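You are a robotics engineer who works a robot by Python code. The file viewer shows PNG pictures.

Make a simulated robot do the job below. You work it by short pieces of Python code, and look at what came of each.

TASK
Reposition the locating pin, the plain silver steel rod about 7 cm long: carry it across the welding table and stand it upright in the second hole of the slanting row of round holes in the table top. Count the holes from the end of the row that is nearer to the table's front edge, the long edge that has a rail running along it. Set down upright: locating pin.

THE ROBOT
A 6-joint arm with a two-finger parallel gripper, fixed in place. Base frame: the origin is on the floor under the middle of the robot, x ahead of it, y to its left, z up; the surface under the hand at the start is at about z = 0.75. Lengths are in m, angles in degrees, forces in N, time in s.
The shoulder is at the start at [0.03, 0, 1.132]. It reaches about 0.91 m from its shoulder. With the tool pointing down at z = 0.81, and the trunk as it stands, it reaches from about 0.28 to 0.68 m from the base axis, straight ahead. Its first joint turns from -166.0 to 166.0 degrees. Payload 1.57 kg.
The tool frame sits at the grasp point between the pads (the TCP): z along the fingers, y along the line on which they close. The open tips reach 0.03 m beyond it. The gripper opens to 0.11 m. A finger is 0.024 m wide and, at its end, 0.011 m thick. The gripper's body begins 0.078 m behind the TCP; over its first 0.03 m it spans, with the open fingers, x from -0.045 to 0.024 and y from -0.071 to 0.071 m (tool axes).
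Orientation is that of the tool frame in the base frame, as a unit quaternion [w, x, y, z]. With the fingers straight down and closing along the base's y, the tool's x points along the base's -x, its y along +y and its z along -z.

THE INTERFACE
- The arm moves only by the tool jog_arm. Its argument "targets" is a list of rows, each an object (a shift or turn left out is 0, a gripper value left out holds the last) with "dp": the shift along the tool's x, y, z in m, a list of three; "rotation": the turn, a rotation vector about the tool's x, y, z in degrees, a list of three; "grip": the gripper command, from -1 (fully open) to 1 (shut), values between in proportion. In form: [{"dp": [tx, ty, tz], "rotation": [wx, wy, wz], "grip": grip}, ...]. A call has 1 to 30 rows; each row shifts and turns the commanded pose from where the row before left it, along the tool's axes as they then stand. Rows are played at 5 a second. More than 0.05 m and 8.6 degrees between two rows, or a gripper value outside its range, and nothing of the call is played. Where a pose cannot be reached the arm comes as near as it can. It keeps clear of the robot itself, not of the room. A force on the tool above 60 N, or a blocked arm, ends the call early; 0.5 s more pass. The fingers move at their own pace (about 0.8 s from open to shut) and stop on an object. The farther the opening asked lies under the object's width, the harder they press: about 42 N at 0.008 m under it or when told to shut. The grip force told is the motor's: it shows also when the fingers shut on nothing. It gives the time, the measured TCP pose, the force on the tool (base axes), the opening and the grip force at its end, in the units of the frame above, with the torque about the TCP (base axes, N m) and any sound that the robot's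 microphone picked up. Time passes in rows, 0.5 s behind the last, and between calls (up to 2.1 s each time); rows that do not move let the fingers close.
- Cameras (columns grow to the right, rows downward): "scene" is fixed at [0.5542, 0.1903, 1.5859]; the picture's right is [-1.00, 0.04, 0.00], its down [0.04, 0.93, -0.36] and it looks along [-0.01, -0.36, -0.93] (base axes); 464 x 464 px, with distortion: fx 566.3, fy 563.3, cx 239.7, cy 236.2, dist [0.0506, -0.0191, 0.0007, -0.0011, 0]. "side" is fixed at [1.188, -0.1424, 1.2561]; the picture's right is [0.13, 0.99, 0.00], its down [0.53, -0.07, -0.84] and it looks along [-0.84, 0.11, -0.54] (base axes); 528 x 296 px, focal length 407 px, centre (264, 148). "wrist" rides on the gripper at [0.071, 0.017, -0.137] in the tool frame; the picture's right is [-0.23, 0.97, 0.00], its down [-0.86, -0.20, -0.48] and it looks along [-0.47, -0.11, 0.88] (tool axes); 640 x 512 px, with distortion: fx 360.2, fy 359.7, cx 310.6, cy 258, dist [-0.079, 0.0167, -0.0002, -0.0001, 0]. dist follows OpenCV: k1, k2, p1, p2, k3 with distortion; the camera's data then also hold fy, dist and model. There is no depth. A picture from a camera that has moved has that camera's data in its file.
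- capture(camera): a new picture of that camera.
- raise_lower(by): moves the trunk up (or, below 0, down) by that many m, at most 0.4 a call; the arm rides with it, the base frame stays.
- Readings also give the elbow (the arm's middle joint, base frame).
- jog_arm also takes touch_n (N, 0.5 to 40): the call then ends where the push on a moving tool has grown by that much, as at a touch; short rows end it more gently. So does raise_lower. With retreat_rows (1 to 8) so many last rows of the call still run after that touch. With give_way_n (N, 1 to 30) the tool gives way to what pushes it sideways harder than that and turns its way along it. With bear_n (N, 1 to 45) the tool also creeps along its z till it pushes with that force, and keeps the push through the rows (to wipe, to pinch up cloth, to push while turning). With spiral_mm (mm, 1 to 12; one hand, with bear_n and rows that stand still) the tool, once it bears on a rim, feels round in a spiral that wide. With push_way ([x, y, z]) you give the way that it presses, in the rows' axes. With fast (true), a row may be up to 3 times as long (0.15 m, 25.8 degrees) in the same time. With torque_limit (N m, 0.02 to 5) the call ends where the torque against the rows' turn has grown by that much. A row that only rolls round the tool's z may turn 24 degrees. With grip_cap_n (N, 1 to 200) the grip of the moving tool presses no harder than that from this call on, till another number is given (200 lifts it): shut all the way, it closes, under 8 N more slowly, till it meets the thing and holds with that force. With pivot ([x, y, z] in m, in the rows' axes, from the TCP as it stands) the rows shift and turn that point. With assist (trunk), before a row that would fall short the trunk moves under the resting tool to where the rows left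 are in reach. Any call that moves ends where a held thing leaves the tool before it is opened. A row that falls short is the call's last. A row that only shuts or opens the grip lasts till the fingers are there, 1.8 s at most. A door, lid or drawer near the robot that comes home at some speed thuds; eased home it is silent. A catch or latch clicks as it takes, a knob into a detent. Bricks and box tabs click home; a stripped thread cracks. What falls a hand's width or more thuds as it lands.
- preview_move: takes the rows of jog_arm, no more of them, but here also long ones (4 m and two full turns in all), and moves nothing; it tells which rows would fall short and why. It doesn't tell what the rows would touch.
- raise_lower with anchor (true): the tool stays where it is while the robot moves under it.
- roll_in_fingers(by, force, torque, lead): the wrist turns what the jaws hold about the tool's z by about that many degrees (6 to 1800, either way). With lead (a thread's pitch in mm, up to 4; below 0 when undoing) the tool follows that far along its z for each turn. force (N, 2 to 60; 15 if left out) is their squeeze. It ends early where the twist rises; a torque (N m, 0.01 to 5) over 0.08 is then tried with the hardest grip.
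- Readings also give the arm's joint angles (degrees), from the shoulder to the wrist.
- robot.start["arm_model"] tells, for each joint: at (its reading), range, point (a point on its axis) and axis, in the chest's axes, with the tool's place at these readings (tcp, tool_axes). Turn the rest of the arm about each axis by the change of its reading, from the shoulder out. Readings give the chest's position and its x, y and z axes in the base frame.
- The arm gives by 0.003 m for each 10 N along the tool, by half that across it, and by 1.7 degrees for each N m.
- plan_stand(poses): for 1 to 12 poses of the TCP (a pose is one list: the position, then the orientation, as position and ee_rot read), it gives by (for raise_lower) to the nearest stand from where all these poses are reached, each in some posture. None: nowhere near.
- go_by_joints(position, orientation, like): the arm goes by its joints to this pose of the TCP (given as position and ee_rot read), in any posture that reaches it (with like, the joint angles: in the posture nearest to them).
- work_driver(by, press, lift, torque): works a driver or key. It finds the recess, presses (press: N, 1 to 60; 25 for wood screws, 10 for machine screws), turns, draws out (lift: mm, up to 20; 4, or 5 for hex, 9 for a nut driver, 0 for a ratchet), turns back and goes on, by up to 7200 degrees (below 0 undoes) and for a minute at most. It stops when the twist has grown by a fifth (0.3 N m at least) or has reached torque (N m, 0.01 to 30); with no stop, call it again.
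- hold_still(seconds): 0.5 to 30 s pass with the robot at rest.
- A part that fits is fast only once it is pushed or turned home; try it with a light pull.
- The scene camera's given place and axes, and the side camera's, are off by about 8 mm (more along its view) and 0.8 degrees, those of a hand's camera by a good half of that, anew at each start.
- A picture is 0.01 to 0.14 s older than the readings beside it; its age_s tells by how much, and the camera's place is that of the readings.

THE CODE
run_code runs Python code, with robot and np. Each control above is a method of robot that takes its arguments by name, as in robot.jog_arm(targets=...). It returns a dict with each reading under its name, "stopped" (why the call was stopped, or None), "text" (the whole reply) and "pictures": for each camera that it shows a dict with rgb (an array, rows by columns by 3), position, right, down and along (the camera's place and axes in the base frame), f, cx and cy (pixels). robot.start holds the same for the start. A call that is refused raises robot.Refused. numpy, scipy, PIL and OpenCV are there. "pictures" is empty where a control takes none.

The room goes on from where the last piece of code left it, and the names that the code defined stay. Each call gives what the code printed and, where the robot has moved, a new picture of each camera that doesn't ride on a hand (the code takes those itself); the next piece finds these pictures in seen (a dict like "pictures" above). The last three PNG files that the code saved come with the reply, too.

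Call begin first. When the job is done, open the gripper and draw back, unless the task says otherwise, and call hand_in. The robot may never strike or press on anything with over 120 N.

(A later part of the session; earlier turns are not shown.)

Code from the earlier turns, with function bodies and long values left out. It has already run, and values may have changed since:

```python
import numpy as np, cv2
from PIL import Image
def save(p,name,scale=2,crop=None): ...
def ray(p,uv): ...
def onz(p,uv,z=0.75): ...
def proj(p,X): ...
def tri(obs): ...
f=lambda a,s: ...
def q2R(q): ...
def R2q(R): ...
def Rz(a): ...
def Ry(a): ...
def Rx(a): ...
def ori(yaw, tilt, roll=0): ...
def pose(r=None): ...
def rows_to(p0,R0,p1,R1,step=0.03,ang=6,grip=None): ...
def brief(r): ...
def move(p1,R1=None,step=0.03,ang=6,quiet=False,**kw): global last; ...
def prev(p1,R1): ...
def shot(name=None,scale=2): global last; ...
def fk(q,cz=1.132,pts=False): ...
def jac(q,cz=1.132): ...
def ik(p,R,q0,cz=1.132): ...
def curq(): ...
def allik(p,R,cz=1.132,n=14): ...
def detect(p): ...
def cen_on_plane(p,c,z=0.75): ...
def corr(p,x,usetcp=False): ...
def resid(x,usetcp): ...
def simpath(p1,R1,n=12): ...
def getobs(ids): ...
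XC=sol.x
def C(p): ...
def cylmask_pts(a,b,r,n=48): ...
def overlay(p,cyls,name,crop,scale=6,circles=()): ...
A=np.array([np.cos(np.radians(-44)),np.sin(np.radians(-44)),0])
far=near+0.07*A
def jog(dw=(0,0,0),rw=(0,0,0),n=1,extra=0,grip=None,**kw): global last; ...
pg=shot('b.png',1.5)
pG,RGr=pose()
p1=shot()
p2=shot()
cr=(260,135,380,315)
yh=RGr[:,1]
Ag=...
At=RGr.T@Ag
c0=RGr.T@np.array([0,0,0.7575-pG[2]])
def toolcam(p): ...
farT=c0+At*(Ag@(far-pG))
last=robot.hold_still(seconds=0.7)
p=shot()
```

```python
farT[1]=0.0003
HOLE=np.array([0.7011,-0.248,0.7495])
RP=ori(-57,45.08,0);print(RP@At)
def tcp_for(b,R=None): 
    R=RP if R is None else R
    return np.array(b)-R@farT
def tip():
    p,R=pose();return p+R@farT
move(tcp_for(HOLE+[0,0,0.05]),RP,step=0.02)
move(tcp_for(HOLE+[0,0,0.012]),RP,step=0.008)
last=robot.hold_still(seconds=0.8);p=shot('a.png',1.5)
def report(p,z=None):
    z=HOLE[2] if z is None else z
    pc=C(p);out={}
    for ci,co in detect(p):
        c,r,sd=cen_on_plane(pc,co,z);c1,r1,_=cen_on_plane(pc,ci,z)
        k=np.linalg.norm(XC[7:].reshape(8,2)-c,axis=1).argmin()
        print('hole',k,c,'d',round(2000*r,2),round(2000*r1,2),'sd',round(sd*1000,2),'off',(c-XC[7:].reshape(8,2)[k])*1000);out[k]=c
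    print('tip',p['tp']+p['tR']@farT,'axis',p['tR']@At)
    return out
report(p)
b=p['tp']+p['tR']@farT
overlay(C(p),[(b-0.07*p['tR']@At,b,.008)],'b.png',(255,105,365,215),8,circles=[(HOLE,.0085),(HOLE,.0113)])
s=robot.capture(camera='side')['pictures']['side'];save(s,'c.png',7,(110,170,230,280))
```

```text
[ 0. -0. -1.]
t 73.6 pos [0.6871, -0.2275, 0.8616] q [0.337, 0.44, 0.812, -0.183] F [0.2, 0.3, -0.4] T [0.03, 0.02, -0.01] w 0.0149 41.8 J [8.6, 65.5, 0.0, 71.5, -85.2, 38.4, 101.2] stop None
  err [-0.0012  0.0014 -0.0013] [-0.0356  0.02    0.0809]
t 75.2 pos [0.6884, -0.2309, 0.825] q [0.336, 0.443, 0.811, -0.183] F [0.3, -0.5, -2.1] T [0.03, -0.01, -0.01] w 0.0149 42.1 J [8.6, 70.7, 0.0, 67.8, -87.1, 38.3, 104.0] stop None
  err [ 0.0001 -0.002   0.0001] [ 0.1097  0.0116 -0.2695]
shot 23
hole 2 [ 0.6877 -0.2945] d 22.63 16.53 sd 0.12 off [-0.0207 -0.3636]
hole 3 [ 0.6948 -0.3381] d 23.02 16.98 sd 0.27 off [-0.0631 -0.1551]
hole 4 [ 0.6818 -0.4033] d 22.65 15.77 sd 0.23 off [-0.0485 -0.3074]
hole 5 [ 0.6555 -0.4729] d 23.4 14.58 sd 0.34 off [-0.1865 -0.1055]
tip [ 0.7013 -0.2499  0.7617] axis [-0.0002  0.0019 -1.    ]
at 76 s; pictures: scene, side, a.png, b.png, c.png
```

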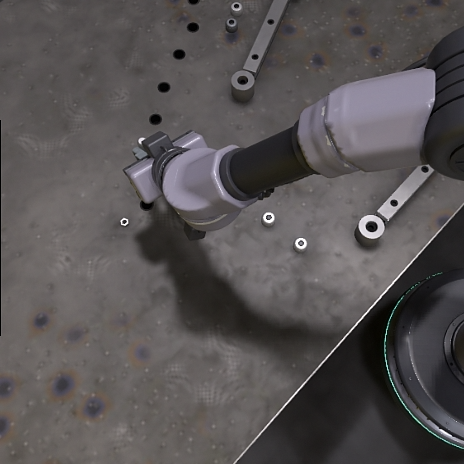

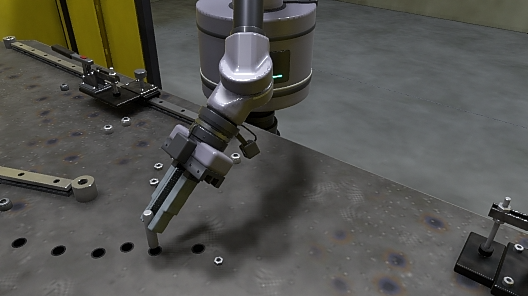

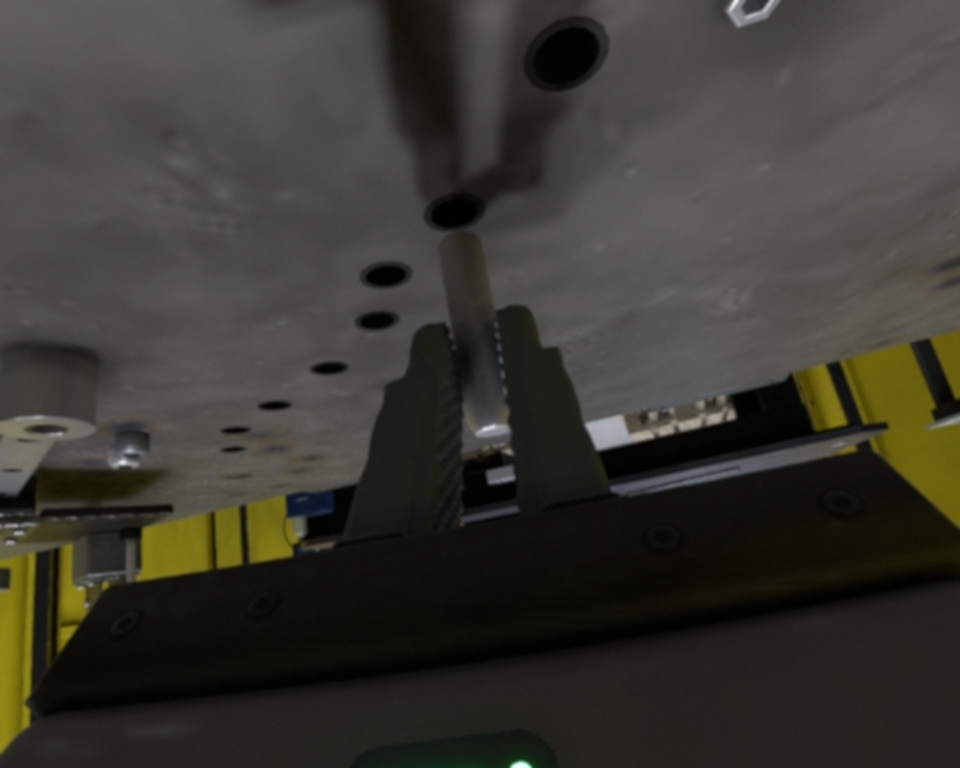

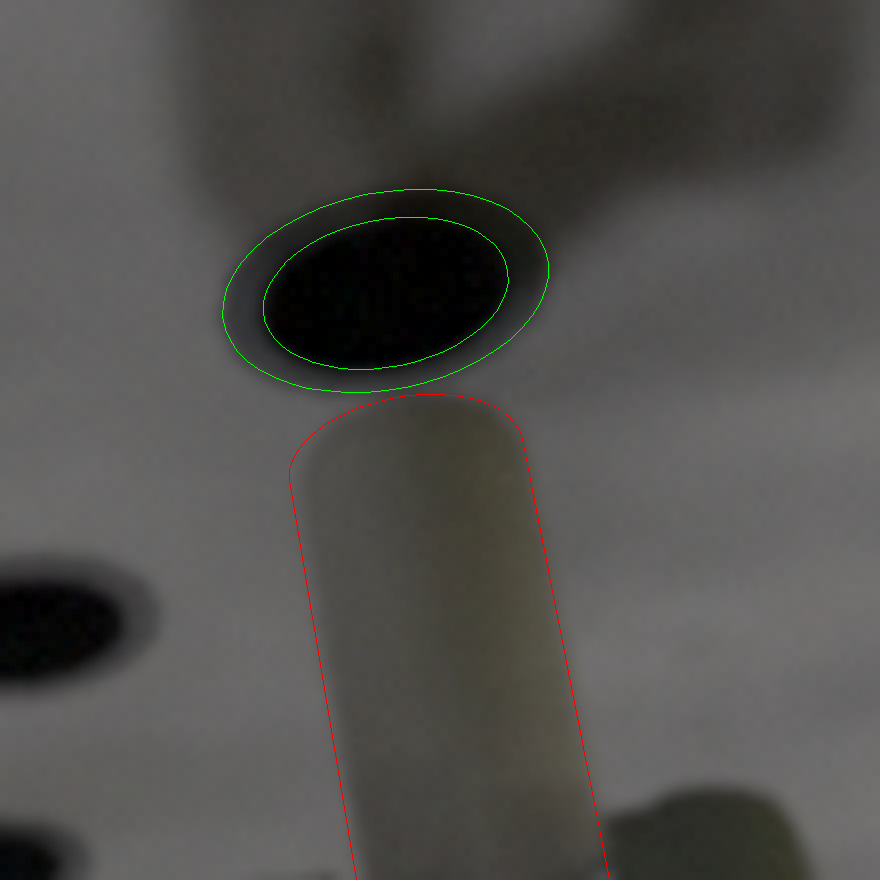

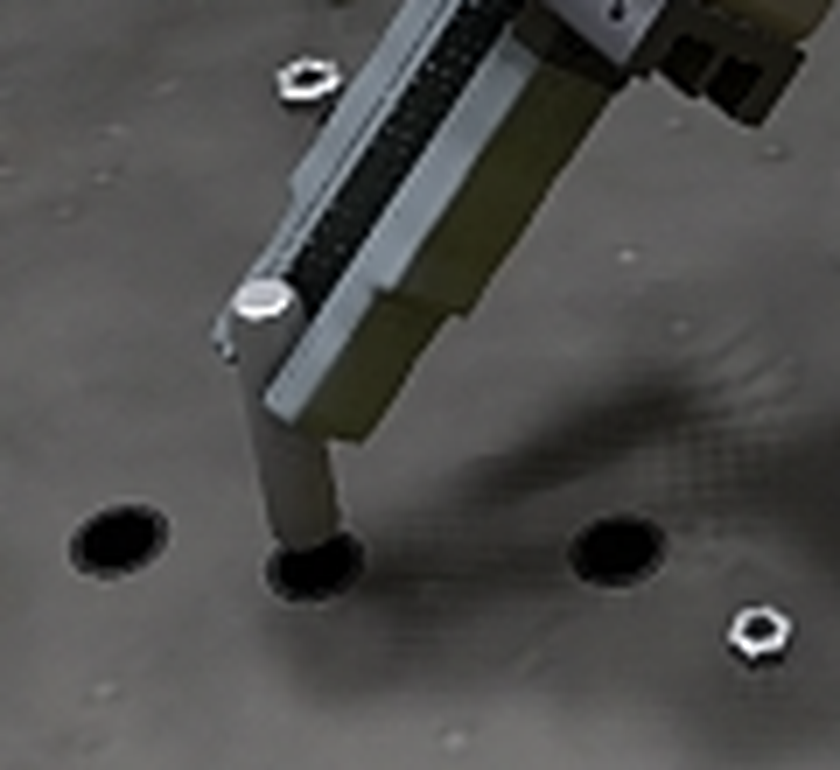

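```python
def look(names=('b.png','c.png')):
    p=shot();b=p['tp']+p['tR']@farT
    report(p)
    overlay(C(p),[(b-0.07*p['tR']@At,b,.008)],names[0],(265,120,355,210),10,circles=[(HOLE,.0085),(HOLE,.0113)])
    s=robot.capture(camera='side')['pictures']['side'];save(s,names[1],9,(115,195,205,275))
    return p
for it in range(3):
    e=HOLE+[0,0,0.0035]-tip();print('e',e*1000)
    if np.linalg.norm(e[:2])<0.0004 and abs(e[2])<0.001:break
    jog(e,n=3,extra=2)
p=look()
```

```text
e [-0.1758  1.8648 -8.7023]
t 77.0 pos [0.6892, -0.2283, 0.8161] q [0.336, 0.443, 0.811, -0.183] F [0.0, -0.5, -1.2] T [0.04, 0.02, -0.03] w 0.0149 41.9 J [8.4, 71.9, 0.0, 67.0, -87.7, 38.4, 104.8] stop None
e [-0.7758 -0.6352  0.2977]
t 78.1 pos [0.6873, -0.2288, 0.8164] q [0.336, 0.443, 0.811, -0.183] F [0.0, -0.3, -1.3] T [0.01, 0.05, -0.02] w 0.0149 42.3 J [8.4, 71.7, 0.0, 67.4, -88.0, 38.3, 105.1] stop None
e [ 1.1242 -0.1352 -0.0023]
t 79.2 pos [0.69, -0.2289, 0.8166] q [0.336, 0.443, 0.811, -0.183] F [0.8, -1.1, -1.2] T [0.01, 0.05, 0.01] w 0.0149 41.8 J [8.4, 71.9, 0.0, 67.0, -87.7, 38.4, 104.8] stop None
shot 24
hole 2 [ 0.6888 -0.2947] d 22.58 16.38 sd 0.13 off [ 1.0544 -0.49  ]
hole 3 [ 0.6959 -0.3383] d 23.03 16.88 sd 0.33 off [ 0.9797 -0.3426]
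hole 4 [ 0.6829 -0.4036] d 22.7 15.66 sd 0.24 off [ 1.0551 -0.6219]
hole 5 [ 0.6565 -0.4735] d 23.53 13.94 sd 0.28 off [ 0.8063 -0.7024]
tip [ 0.7027 -0.248   0.7532] axis [-0.0002  0.0019 -1.    ]
at 79 s; pictures: scene, side, b.png, c.png
```

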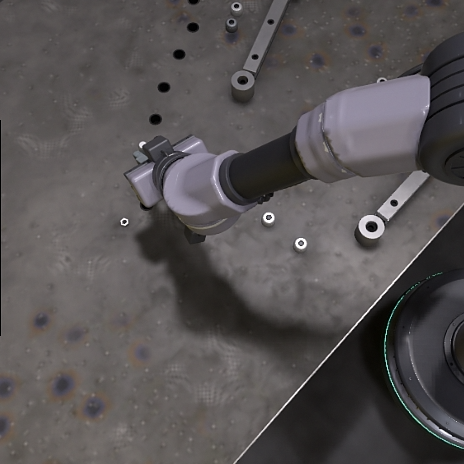

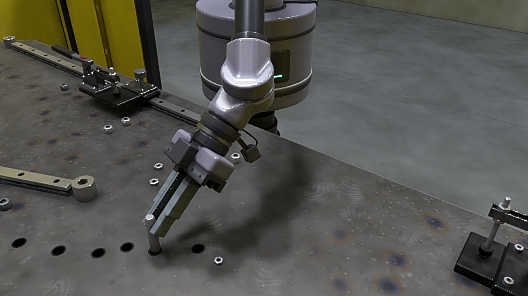

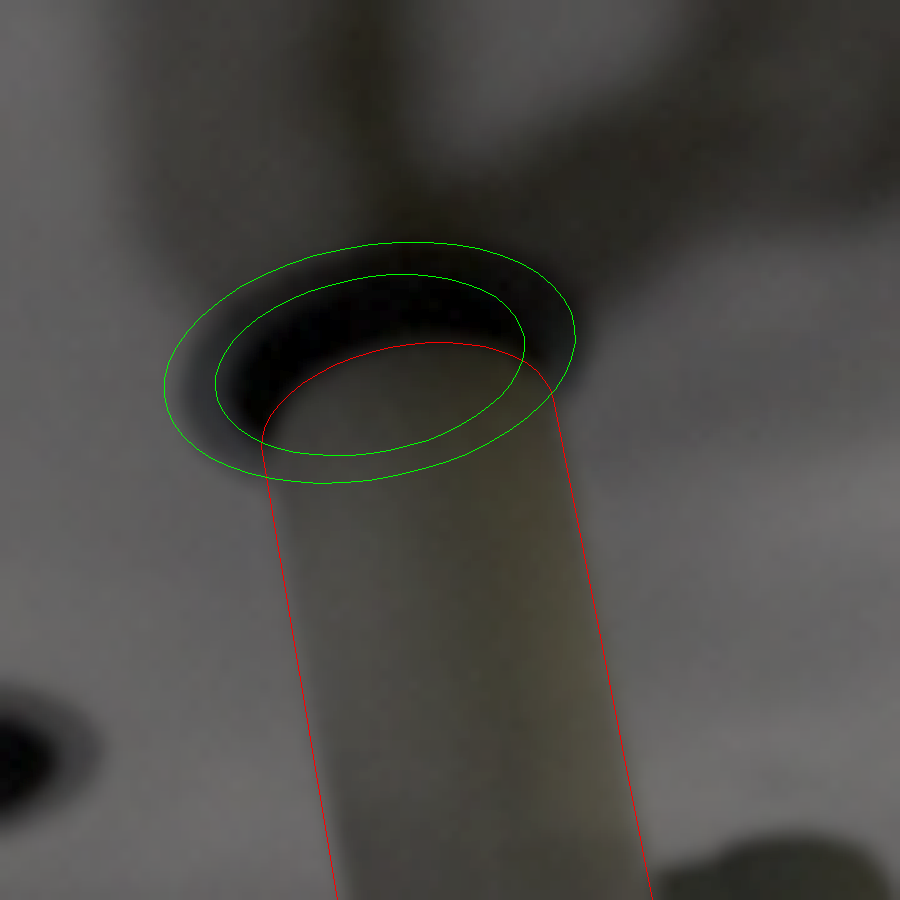

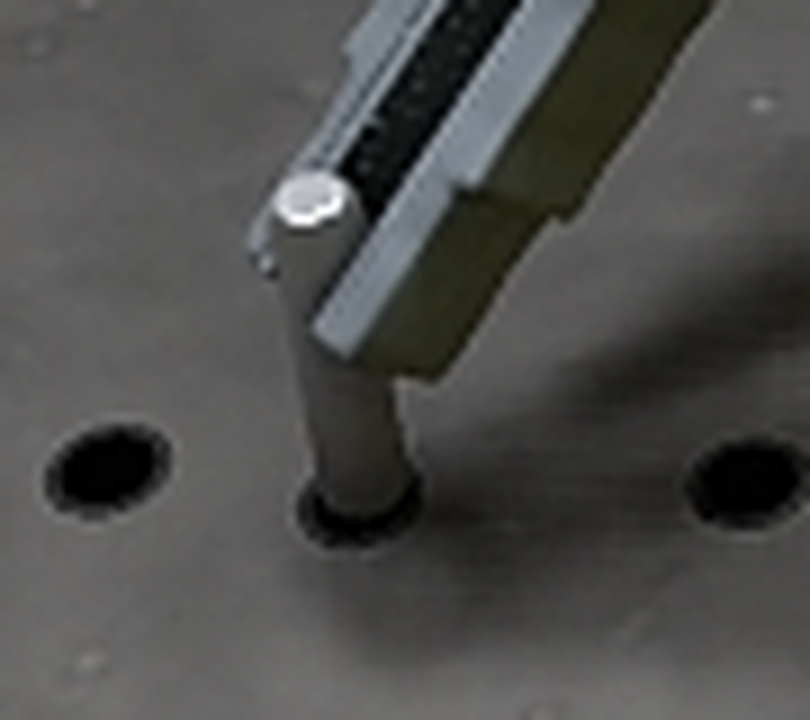

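```python
jog([-0.0008,-0.00065,-0.001],n=2,extra=2)
p=look(('a.png','c.png'))
jog([0,0,-0.009],n=12,touch_n=3.5)
last=robot.hold_still(seconds=0.8);print(last['text'])
p=look()
```

```text
t 80.1 pos [0.6896, -0.23, 0.8166] q [0.336, 0.443, 0.811, -0.183] F [-0.3, 0.0, -1.6] T [-0.01, 0.01, 0.0] w 0.0149 42.2 J [8.5, 72.0, 0.0, 66.9, -87.7, 38.3, 104.7] stop None
shot 25
hole 2 [ 0.6885 -0.2951] d 22.62 16.42 sd 0.13 off [ 0.8421 -0.8972]
hole 3 [ 0.6956 -0.3389] d 23.12 16.81 sd 0.34 off [ 0.7559 -0.973 ]
hole 4 [ 0.6827 -0.4044] d 22.68 15.65 sd 0.21 off [ 0.8154 -1.3928]
hole 5 [ 0.6562 -0.4744] d 23.38 13.84 sd 0.35 off [ 0.5425 -1.5531]
tip [ 0.7023 -0.2491  0.7532] axis [-0.0002  0.0019 -1.    ]
t 82.8 pos [0.6891, -0.2298, 0.8082] q [0.336, 0.443, 0.811, -0.183] F [0.2, 0.0, -1.2] T [0.01, 0.04, 0.0] w 0.0149 42.2 J [8.6, 73.2, 0.0, 66.0, -88.3, 38.2, 105.5] stop None
t: 83.6
position: [0.6891, -0.2298, 0.8085]
ee_rot: [0.336, 0.443, 0.811, -0.183]
force: [-0.1, 0.2, -0.4]
mean force: [0.02, -0.02, -1.21]
torque: [0.02, 0.04, 0.02]
gripper_width: 0.0149
grip_force: 42.1
joint angles: [8.6, 73.2, 0.0, 66.1, -88.3, 38.2, 105.5]
elbow: [0.3638, -0.0502, 1.1953]
trunk travel left (down, up): [-0.124, 0.466]
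chest position: [0.0004, 0.0012, 1.1307]
chest axes: [[1.0, 0.0, -0.0001], [0.0, 1.0, 0.0], [0.0001, 0.0, 1.0]]
shot 26
hole 4 [ 0.6829 -0.4066] d 23.14 15.5 sd 0.29 off [ 1.0611 -3.561 ]
hole 5 [ 0.6561 -0.4772] d 23.78 13.76 sd 0.35 off [ 0.4999 -4.3937]
tip [ 0.7018 -0.2489  0.7451] axis [-0.0002  0.0019 -1.    ]
at 84 s; pictures: scene, side, a.png, b.png, c.png
```

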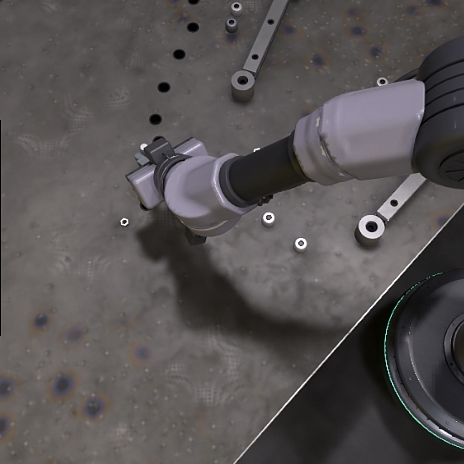

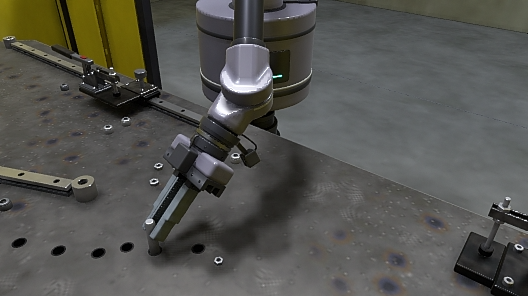

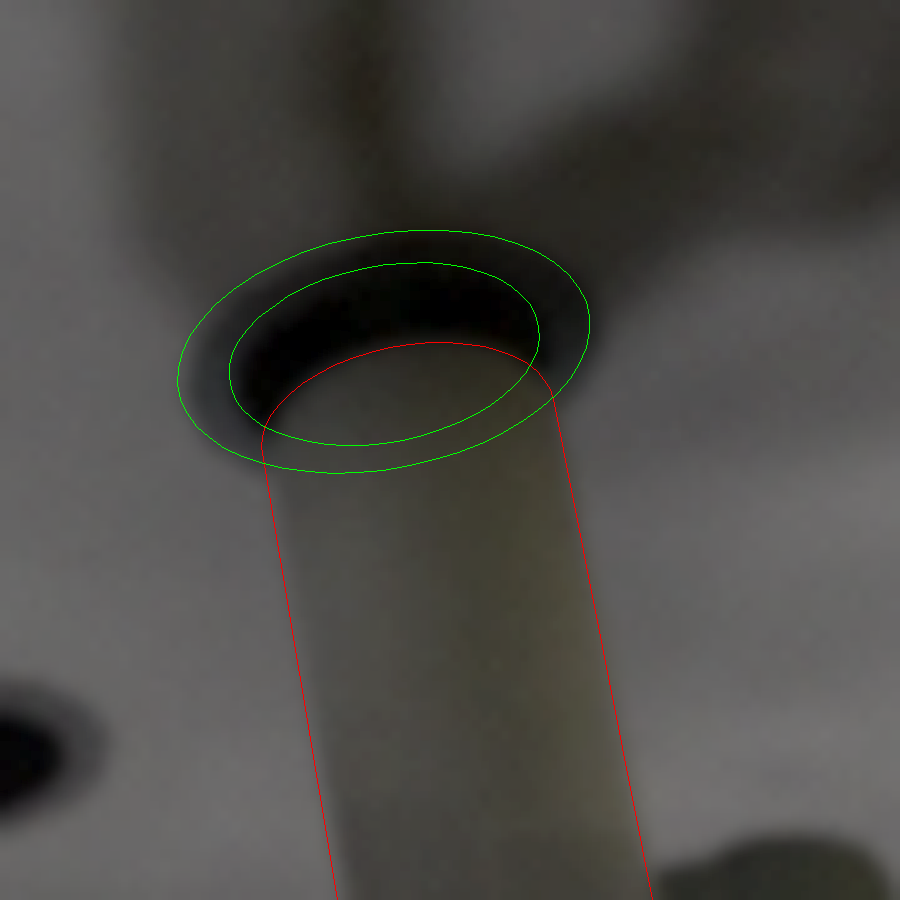

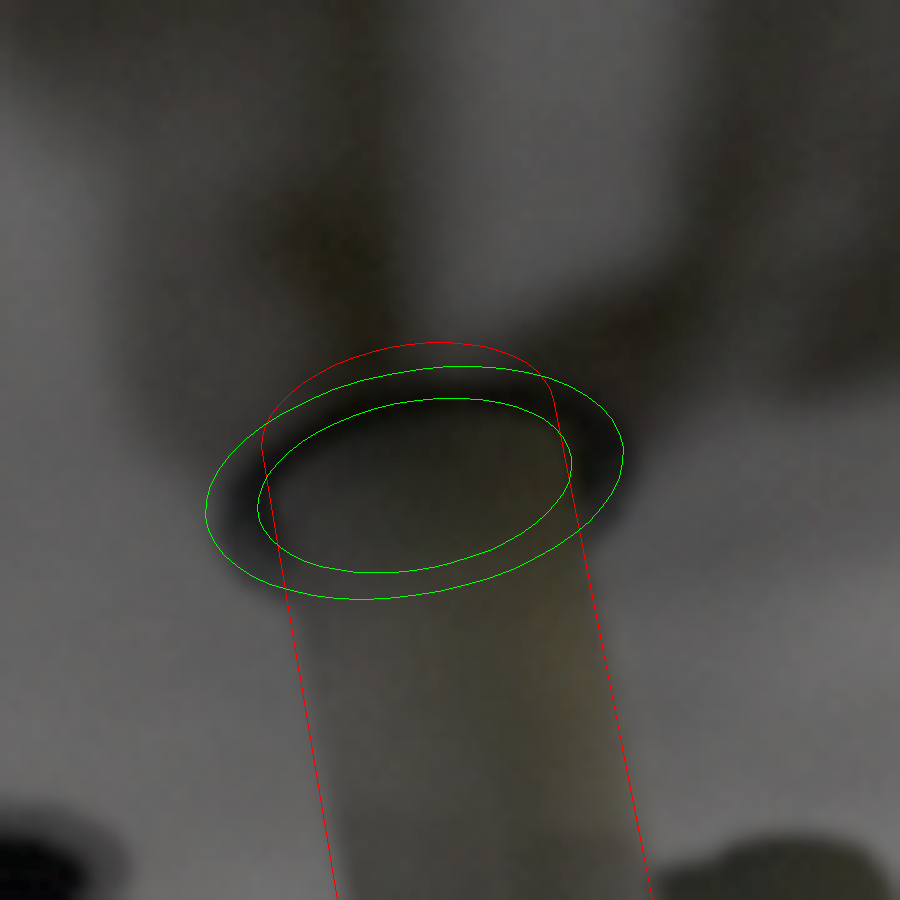

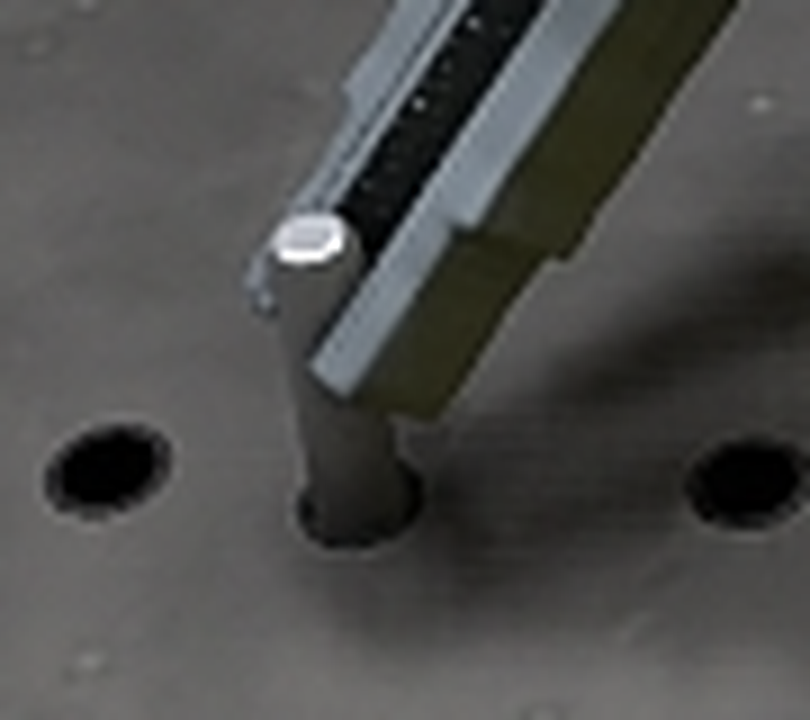

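```python
jog([0,0,-0.025],n=25,touch_n=4)
last=robot.hold_still(seconds=0.8);print(last['text'])
p=look()
```

```text
t 87.7 pos [0.6897, -0.2294, 0.7921] q [0.337, 0.443, 0.81, -0.184] F [-0.2, -0.3, 0.4] T [0.0, 0.0, 0.03] w 0.0149 41.3 J [8.5, 75.2, 0.0, 64.7, -89.3, 38.1, 106.8] stop stopped in row 18: the force on the tool changed by as much as was asked; the commanded pose now lies on the row's line, as far along as the tool got
t: 88.5
position: [0.6897, -0.2294, 0.7921]
ee_rot: [0.337, 0.443, 0.81, -0.184]
force: [0.5, -0.1, 0.1]
mean force: [0.23, 0.04, -0.22]
torque: [-0.02, -0.02, -0.02]
gripper_width: 0.0149
grip_force: 41.7
joint angles: [8.5, 75.2, 0.0, 64.7, -89.3, 38.1, 106.8]
elbow: [0.3666, -0.049, 1.1848]
trunk travel left (down, up): [-0.124, 0.466]
chest position: [0.0003, 0.0012, 1.1307]
chest axes: [[1.0, 0.0, 0.0], [0.0, 1.0, 0.0], [0.0, 0.0, 1.0]]
shot 27
hole 4 [ 0.6827 -0.4032] d 23.11 14.56 sd 0.3 off [ 0.8713 -0.1364]
tip [ 0.7024 -0.2487  0.7288] axis [ 0.0012 -0.001  -1.    ]
at 89 s; pictures: scene, side, b.png, c.png
```

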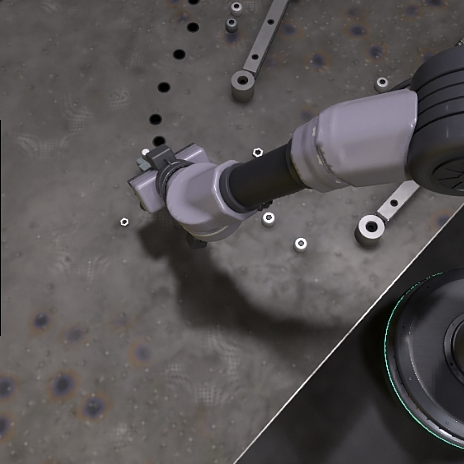

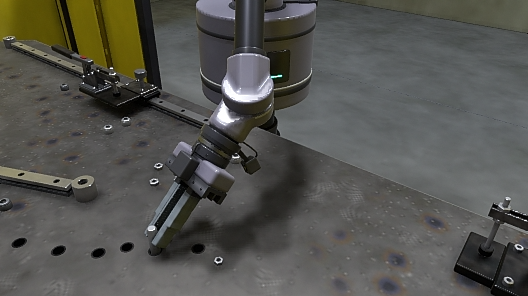

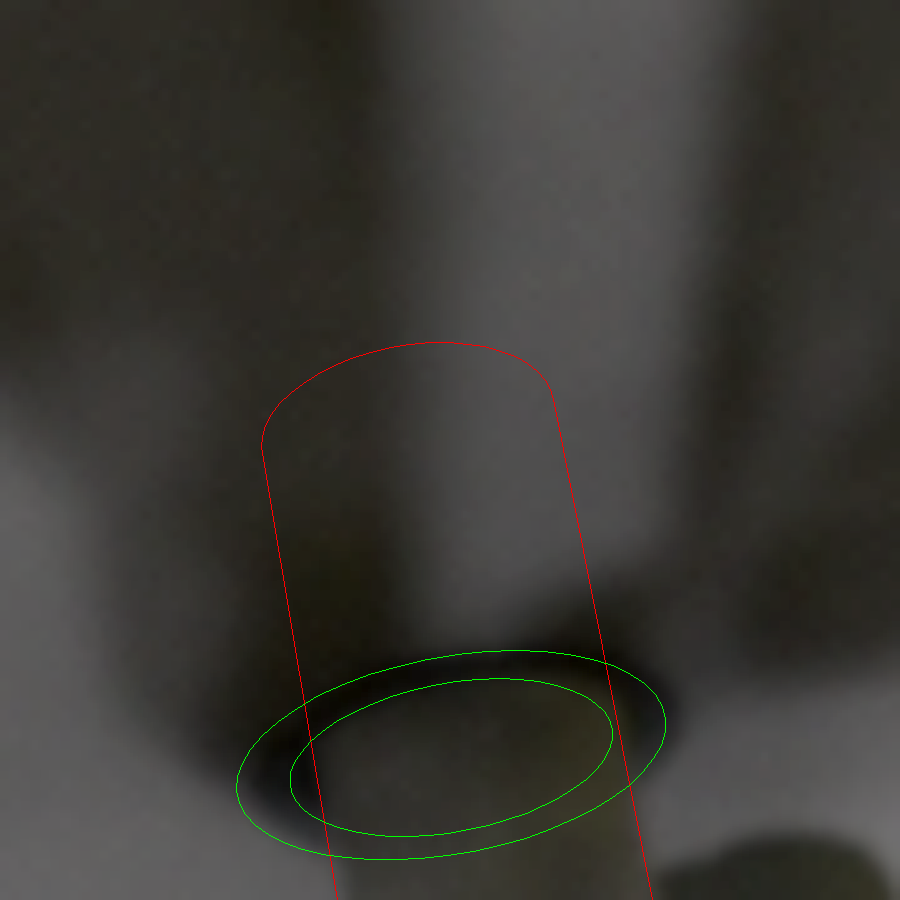

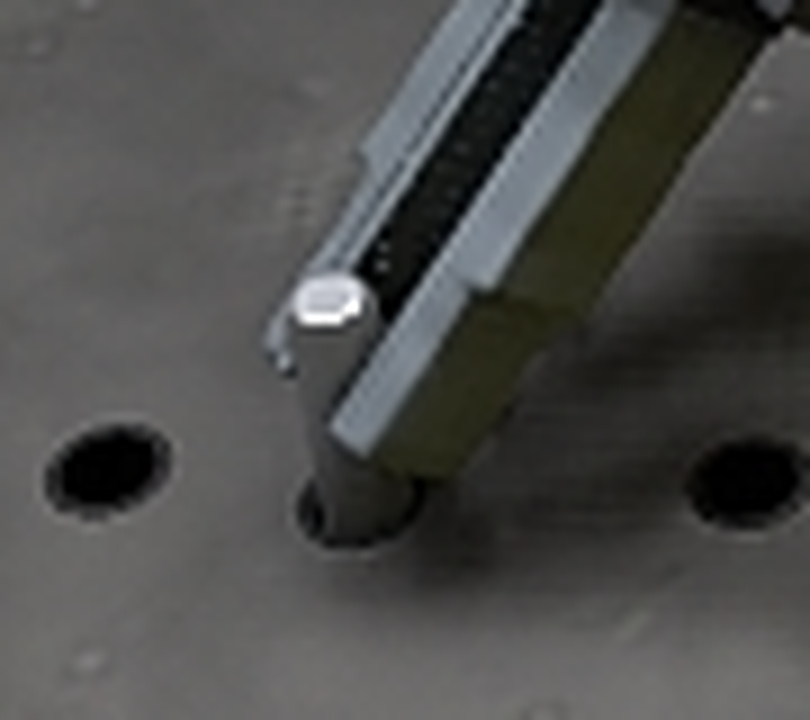

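```python
jog([0,0,-0.0015],n=3,extra=4);print(last.get('mean force'),tip())
jog([0,0,0.0013],n=2,extra=4);print(last.get('mean force'),tip())
```

```text
t 90.0 pos [0.6897, -0.2297, 0.792] q [0.338, 0.443, 0.809, -0.185] F [-0.8, -0.7, 5.1] T [-0.07, 0.0, 0.0] w 0.0149 42.5 J [8.5, 75.4, 0.0, 64.6, -89.7, 38.3, 107.0] stop None
[-0.55, 0.09, 4.28] [ 0.7025 -0.2492  0.7287]
t 91.3 pos [0.6897, -0.2297, 0.7921] q [0.337, 0.443, 0.81, -0.185] F [0.8, -0.4, 3.4] T [-0.05, -0.04, -0.01] w 0.0149 42.2 J [8.5, 75.3, 0.0, 64.6, -89.6, 38.2, 107.0] stop None
[-0.02, -0.27, 2.62] [ 0.7024 -0.2491  0.7288]
at 91 s; pictures: scene, side
```

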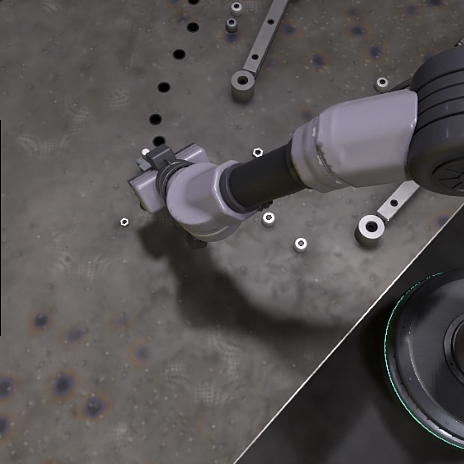

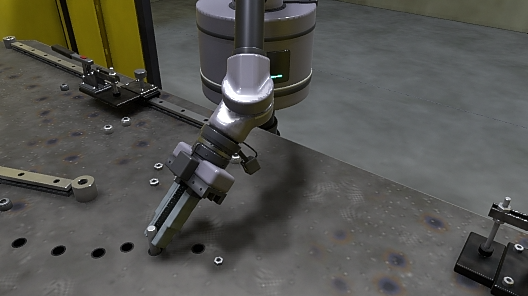

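```python
jog([0,0,0.0005],n=1,extra=4);print(last.get('mean force'),tip())
last=robot.jog_arm(targets=[{'grip':0.62},{},{}]);brief(last)
last=robot.jog_arm(targets=[{'grip':0.1},{},{}]);print(last['text'])
p=shot('a.png',1.5)
```

```text
t 92.4 pos [0.6897, -0.2298, 0.7921] q [0.337, 0.443, 0.81, -0.184] F [1.0, -0.2, -0.5] T [-0.06, -0.03, 0.0] w 0.0149 42.2 J [8.5, 75.3, 0.0, 64.7, -89.3, 38.1, 106.7] stop None
[0.35, 0.1, 0.32] [ 0.7024 -0.2491  0.7288]
t 93.6 pos [0.6897, -0.2298, 0.7921] q [0.337, 0.443, 0.81, -0.184] F [-1.3, 0.3, 0.1] T [0.0, 0.0, -0.01] w 0.021 0.1 J [8.5, 75.3, 0.0, 64.6, -89.3, 38.1, 106.7] stop None
t: 94.8
position: [0.6897, -0.2298, 0.7921]
ee_rot: [0.337, 0.443, 0.81, -0.184]
force: [0.4, -0.3, -0.4]
mean force: [-0.11, 0.1, 0.11]
torque: [0.03, 0.02, -0.02]
gripper_width: 0.0499
grip_force: 0.1
joint angles: [8.5, 75.3, 0.0, 64.6, -89.3, 38.1, 106.7]
elbow: [0.3655, -0.0517, 1.1813]
joints allow a turn about the tool's z of: [60.0, -280.0]
trunk travel left (down, up): [-0.124, 0.466]
chest position: [0.0003, 0.0012, 1.1307]
chest axes: [[1.0, 0.0, 0.0], [0.0, 1.0, 0.0], [0.0, 0.0, 1.0]]
shot 28
at 95 s; pictures: scene, side, a.png
```

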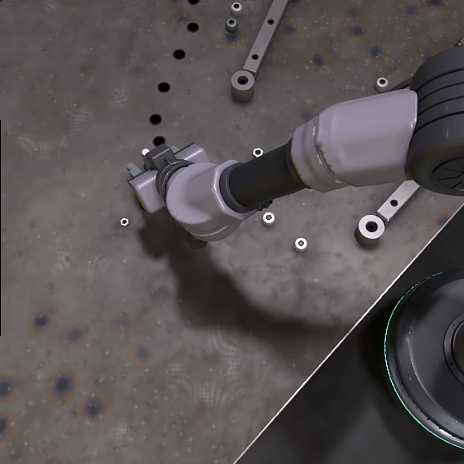

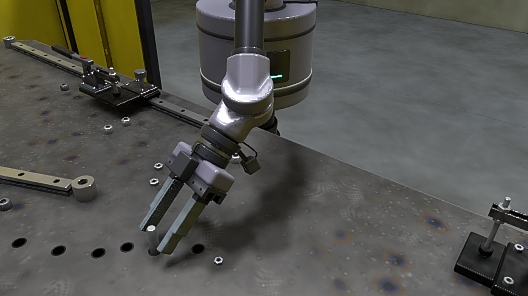

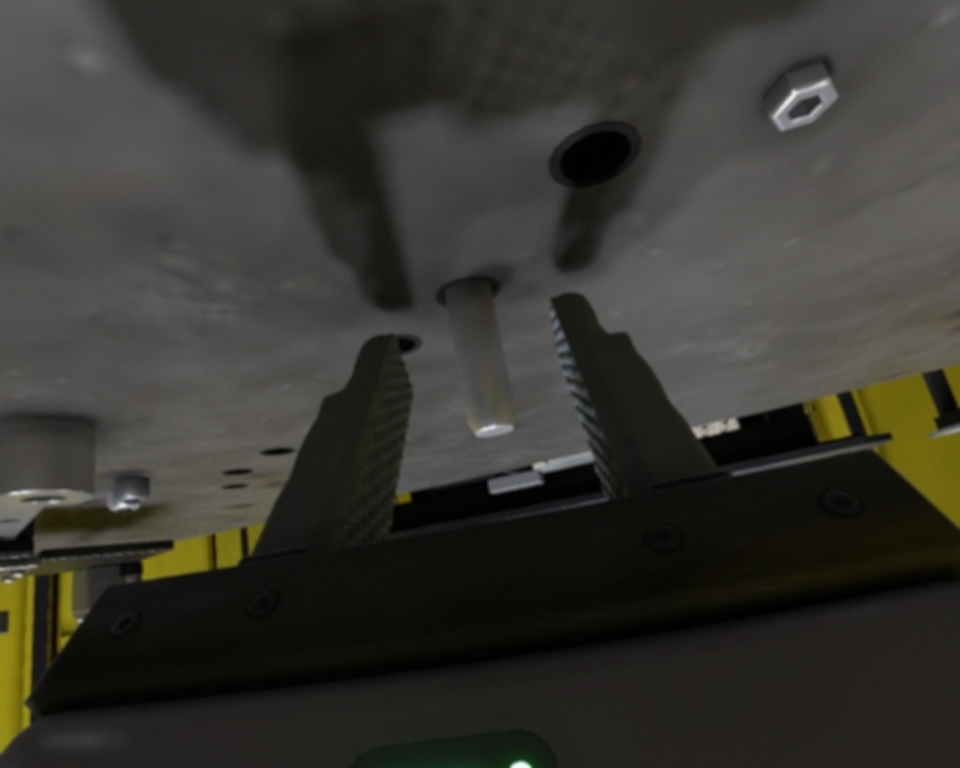

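```python
last=robot.jog_arm(targets=[{'dp':[0,0,-0.012]}]*8);brief(last)
last=robot.jog_arm(targets=[{'grip':-1.0}]);brief(last)
last=robot.hold_still(seconds=0.6);pa=shot()
base=np.array([0.7011,-0.248,0.7295])
u=proj(C(pa),base+[0,0,.045])[0].astype(int)
overlay(C(pa),[(base+[0,0,.02],base+[0,0,.07],.008)],'a.png',(u[0]-50,u[1]-60,u[0]+50,u[1]+60),7)
move([0.56,-0.17,0.95],ori(-45,25))
move([0.52,-0.30,0.98],ori(10,12))
last=robot.hold_still(seconds=2);pb=shot('b.png',1.5)
u=proj(C(pb),base+[0,0,.045])[0].astype(int)
overlay(C(pb),[(base+[0,0,.02],base+[0,0,.07],.008)],'c.png',(u[0]-40,u[1]-40,u[0]+40,u[1]+40),9)
```

```text
t 96.9 pos [0.6533, -0.1732, 0.8585] q [0.336, 0.442, 0.811, -0.183] F [-0.3, -0.7, 0.5] T [-0.01, 0.01, -0.04] w 0.0499 0.1 J [3.0, 60.5, 0.0, 84.1, -93.4, 41.1, 115.1] stop None
t 98.0 pos [0.6535, -0.1732, 0.8604] q [0.336, 0.442, 0.811, -0.183] F [0.2, 0.9, 0.3] T [-0.04, -0.01, 0.0] w 0.1099 0.1 J [3.0, 60.4, 0.0, 84.0, -93.3, 41.1, 114.9] stop None
shot 29
t 100.2 pos [0.5582, -0.1698, 0.9487] q [0.202, 0.375, 0.901, -0.081] F [-0.7, -0.3, 0.2] T [0.01, -0.05, 0.0] w 0.1099 0.0 J [11.9, 36.2, 0.0, 103.3, -42.9, 26.6, 57.9] stop None
  err [-0.0018  0.0002 -0.0013] [ 0.1243 -0.3243 -0.1242]
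t 102.5 pos [0.5228, -0.2997, 0.9825] q [0.102, -0.088, 0.991, 0.009] F [0.7, -0.5, 0.3] T [0.04, -0.04, -0.01] w 0.1099 0.1 J [34.8, 41.6, 0.0, 81.7, -4.2, 57.1, -66.8] stop None
  err [0.0028 0.0003 0.0025] [-0.0497  0.2425  0.1483]
shot 30
at 104 s; pictures: scene, side, a.png, b.png, c.png
```

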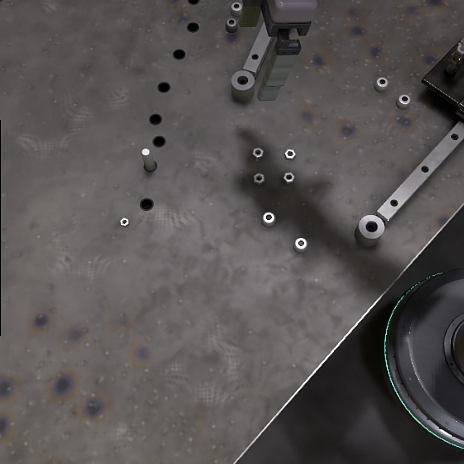

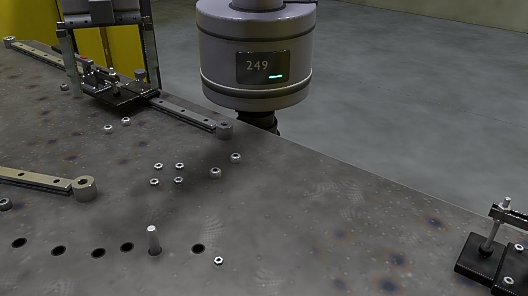

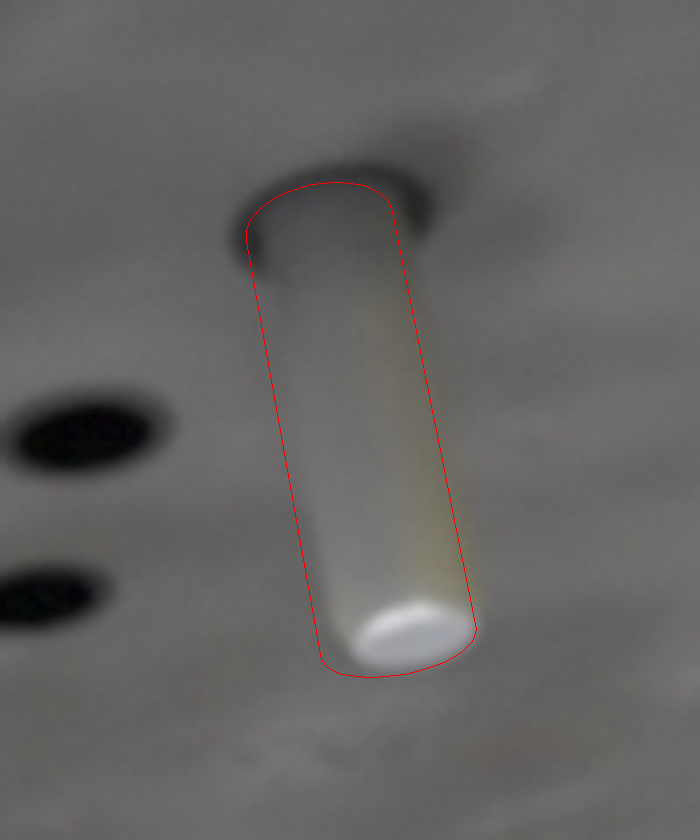

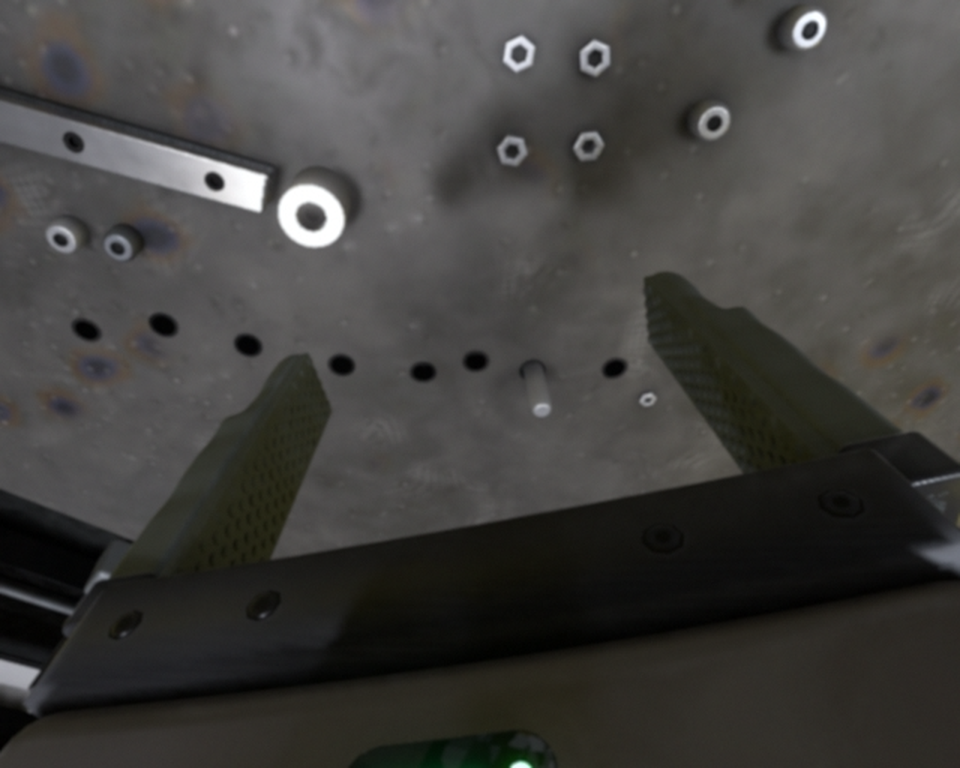

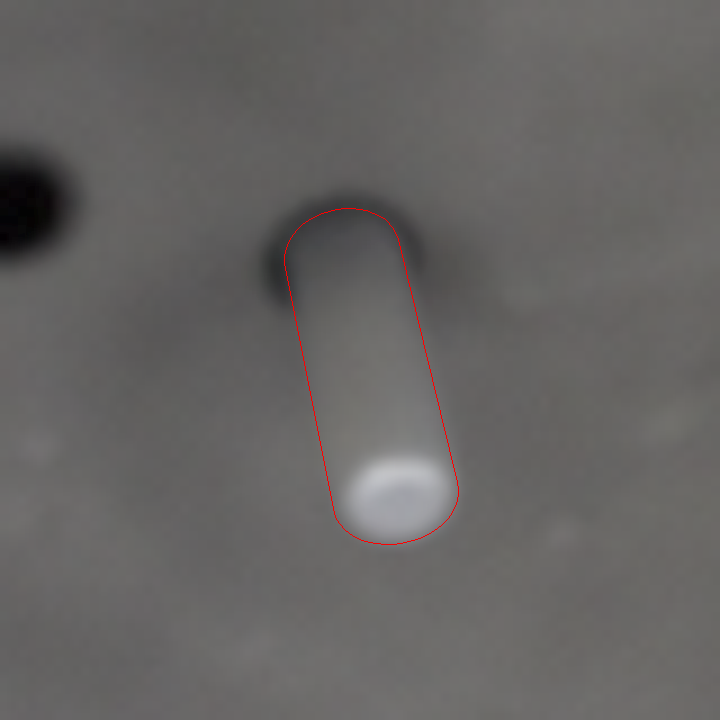

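Request:
hand_in()

```text
Handed in.
```

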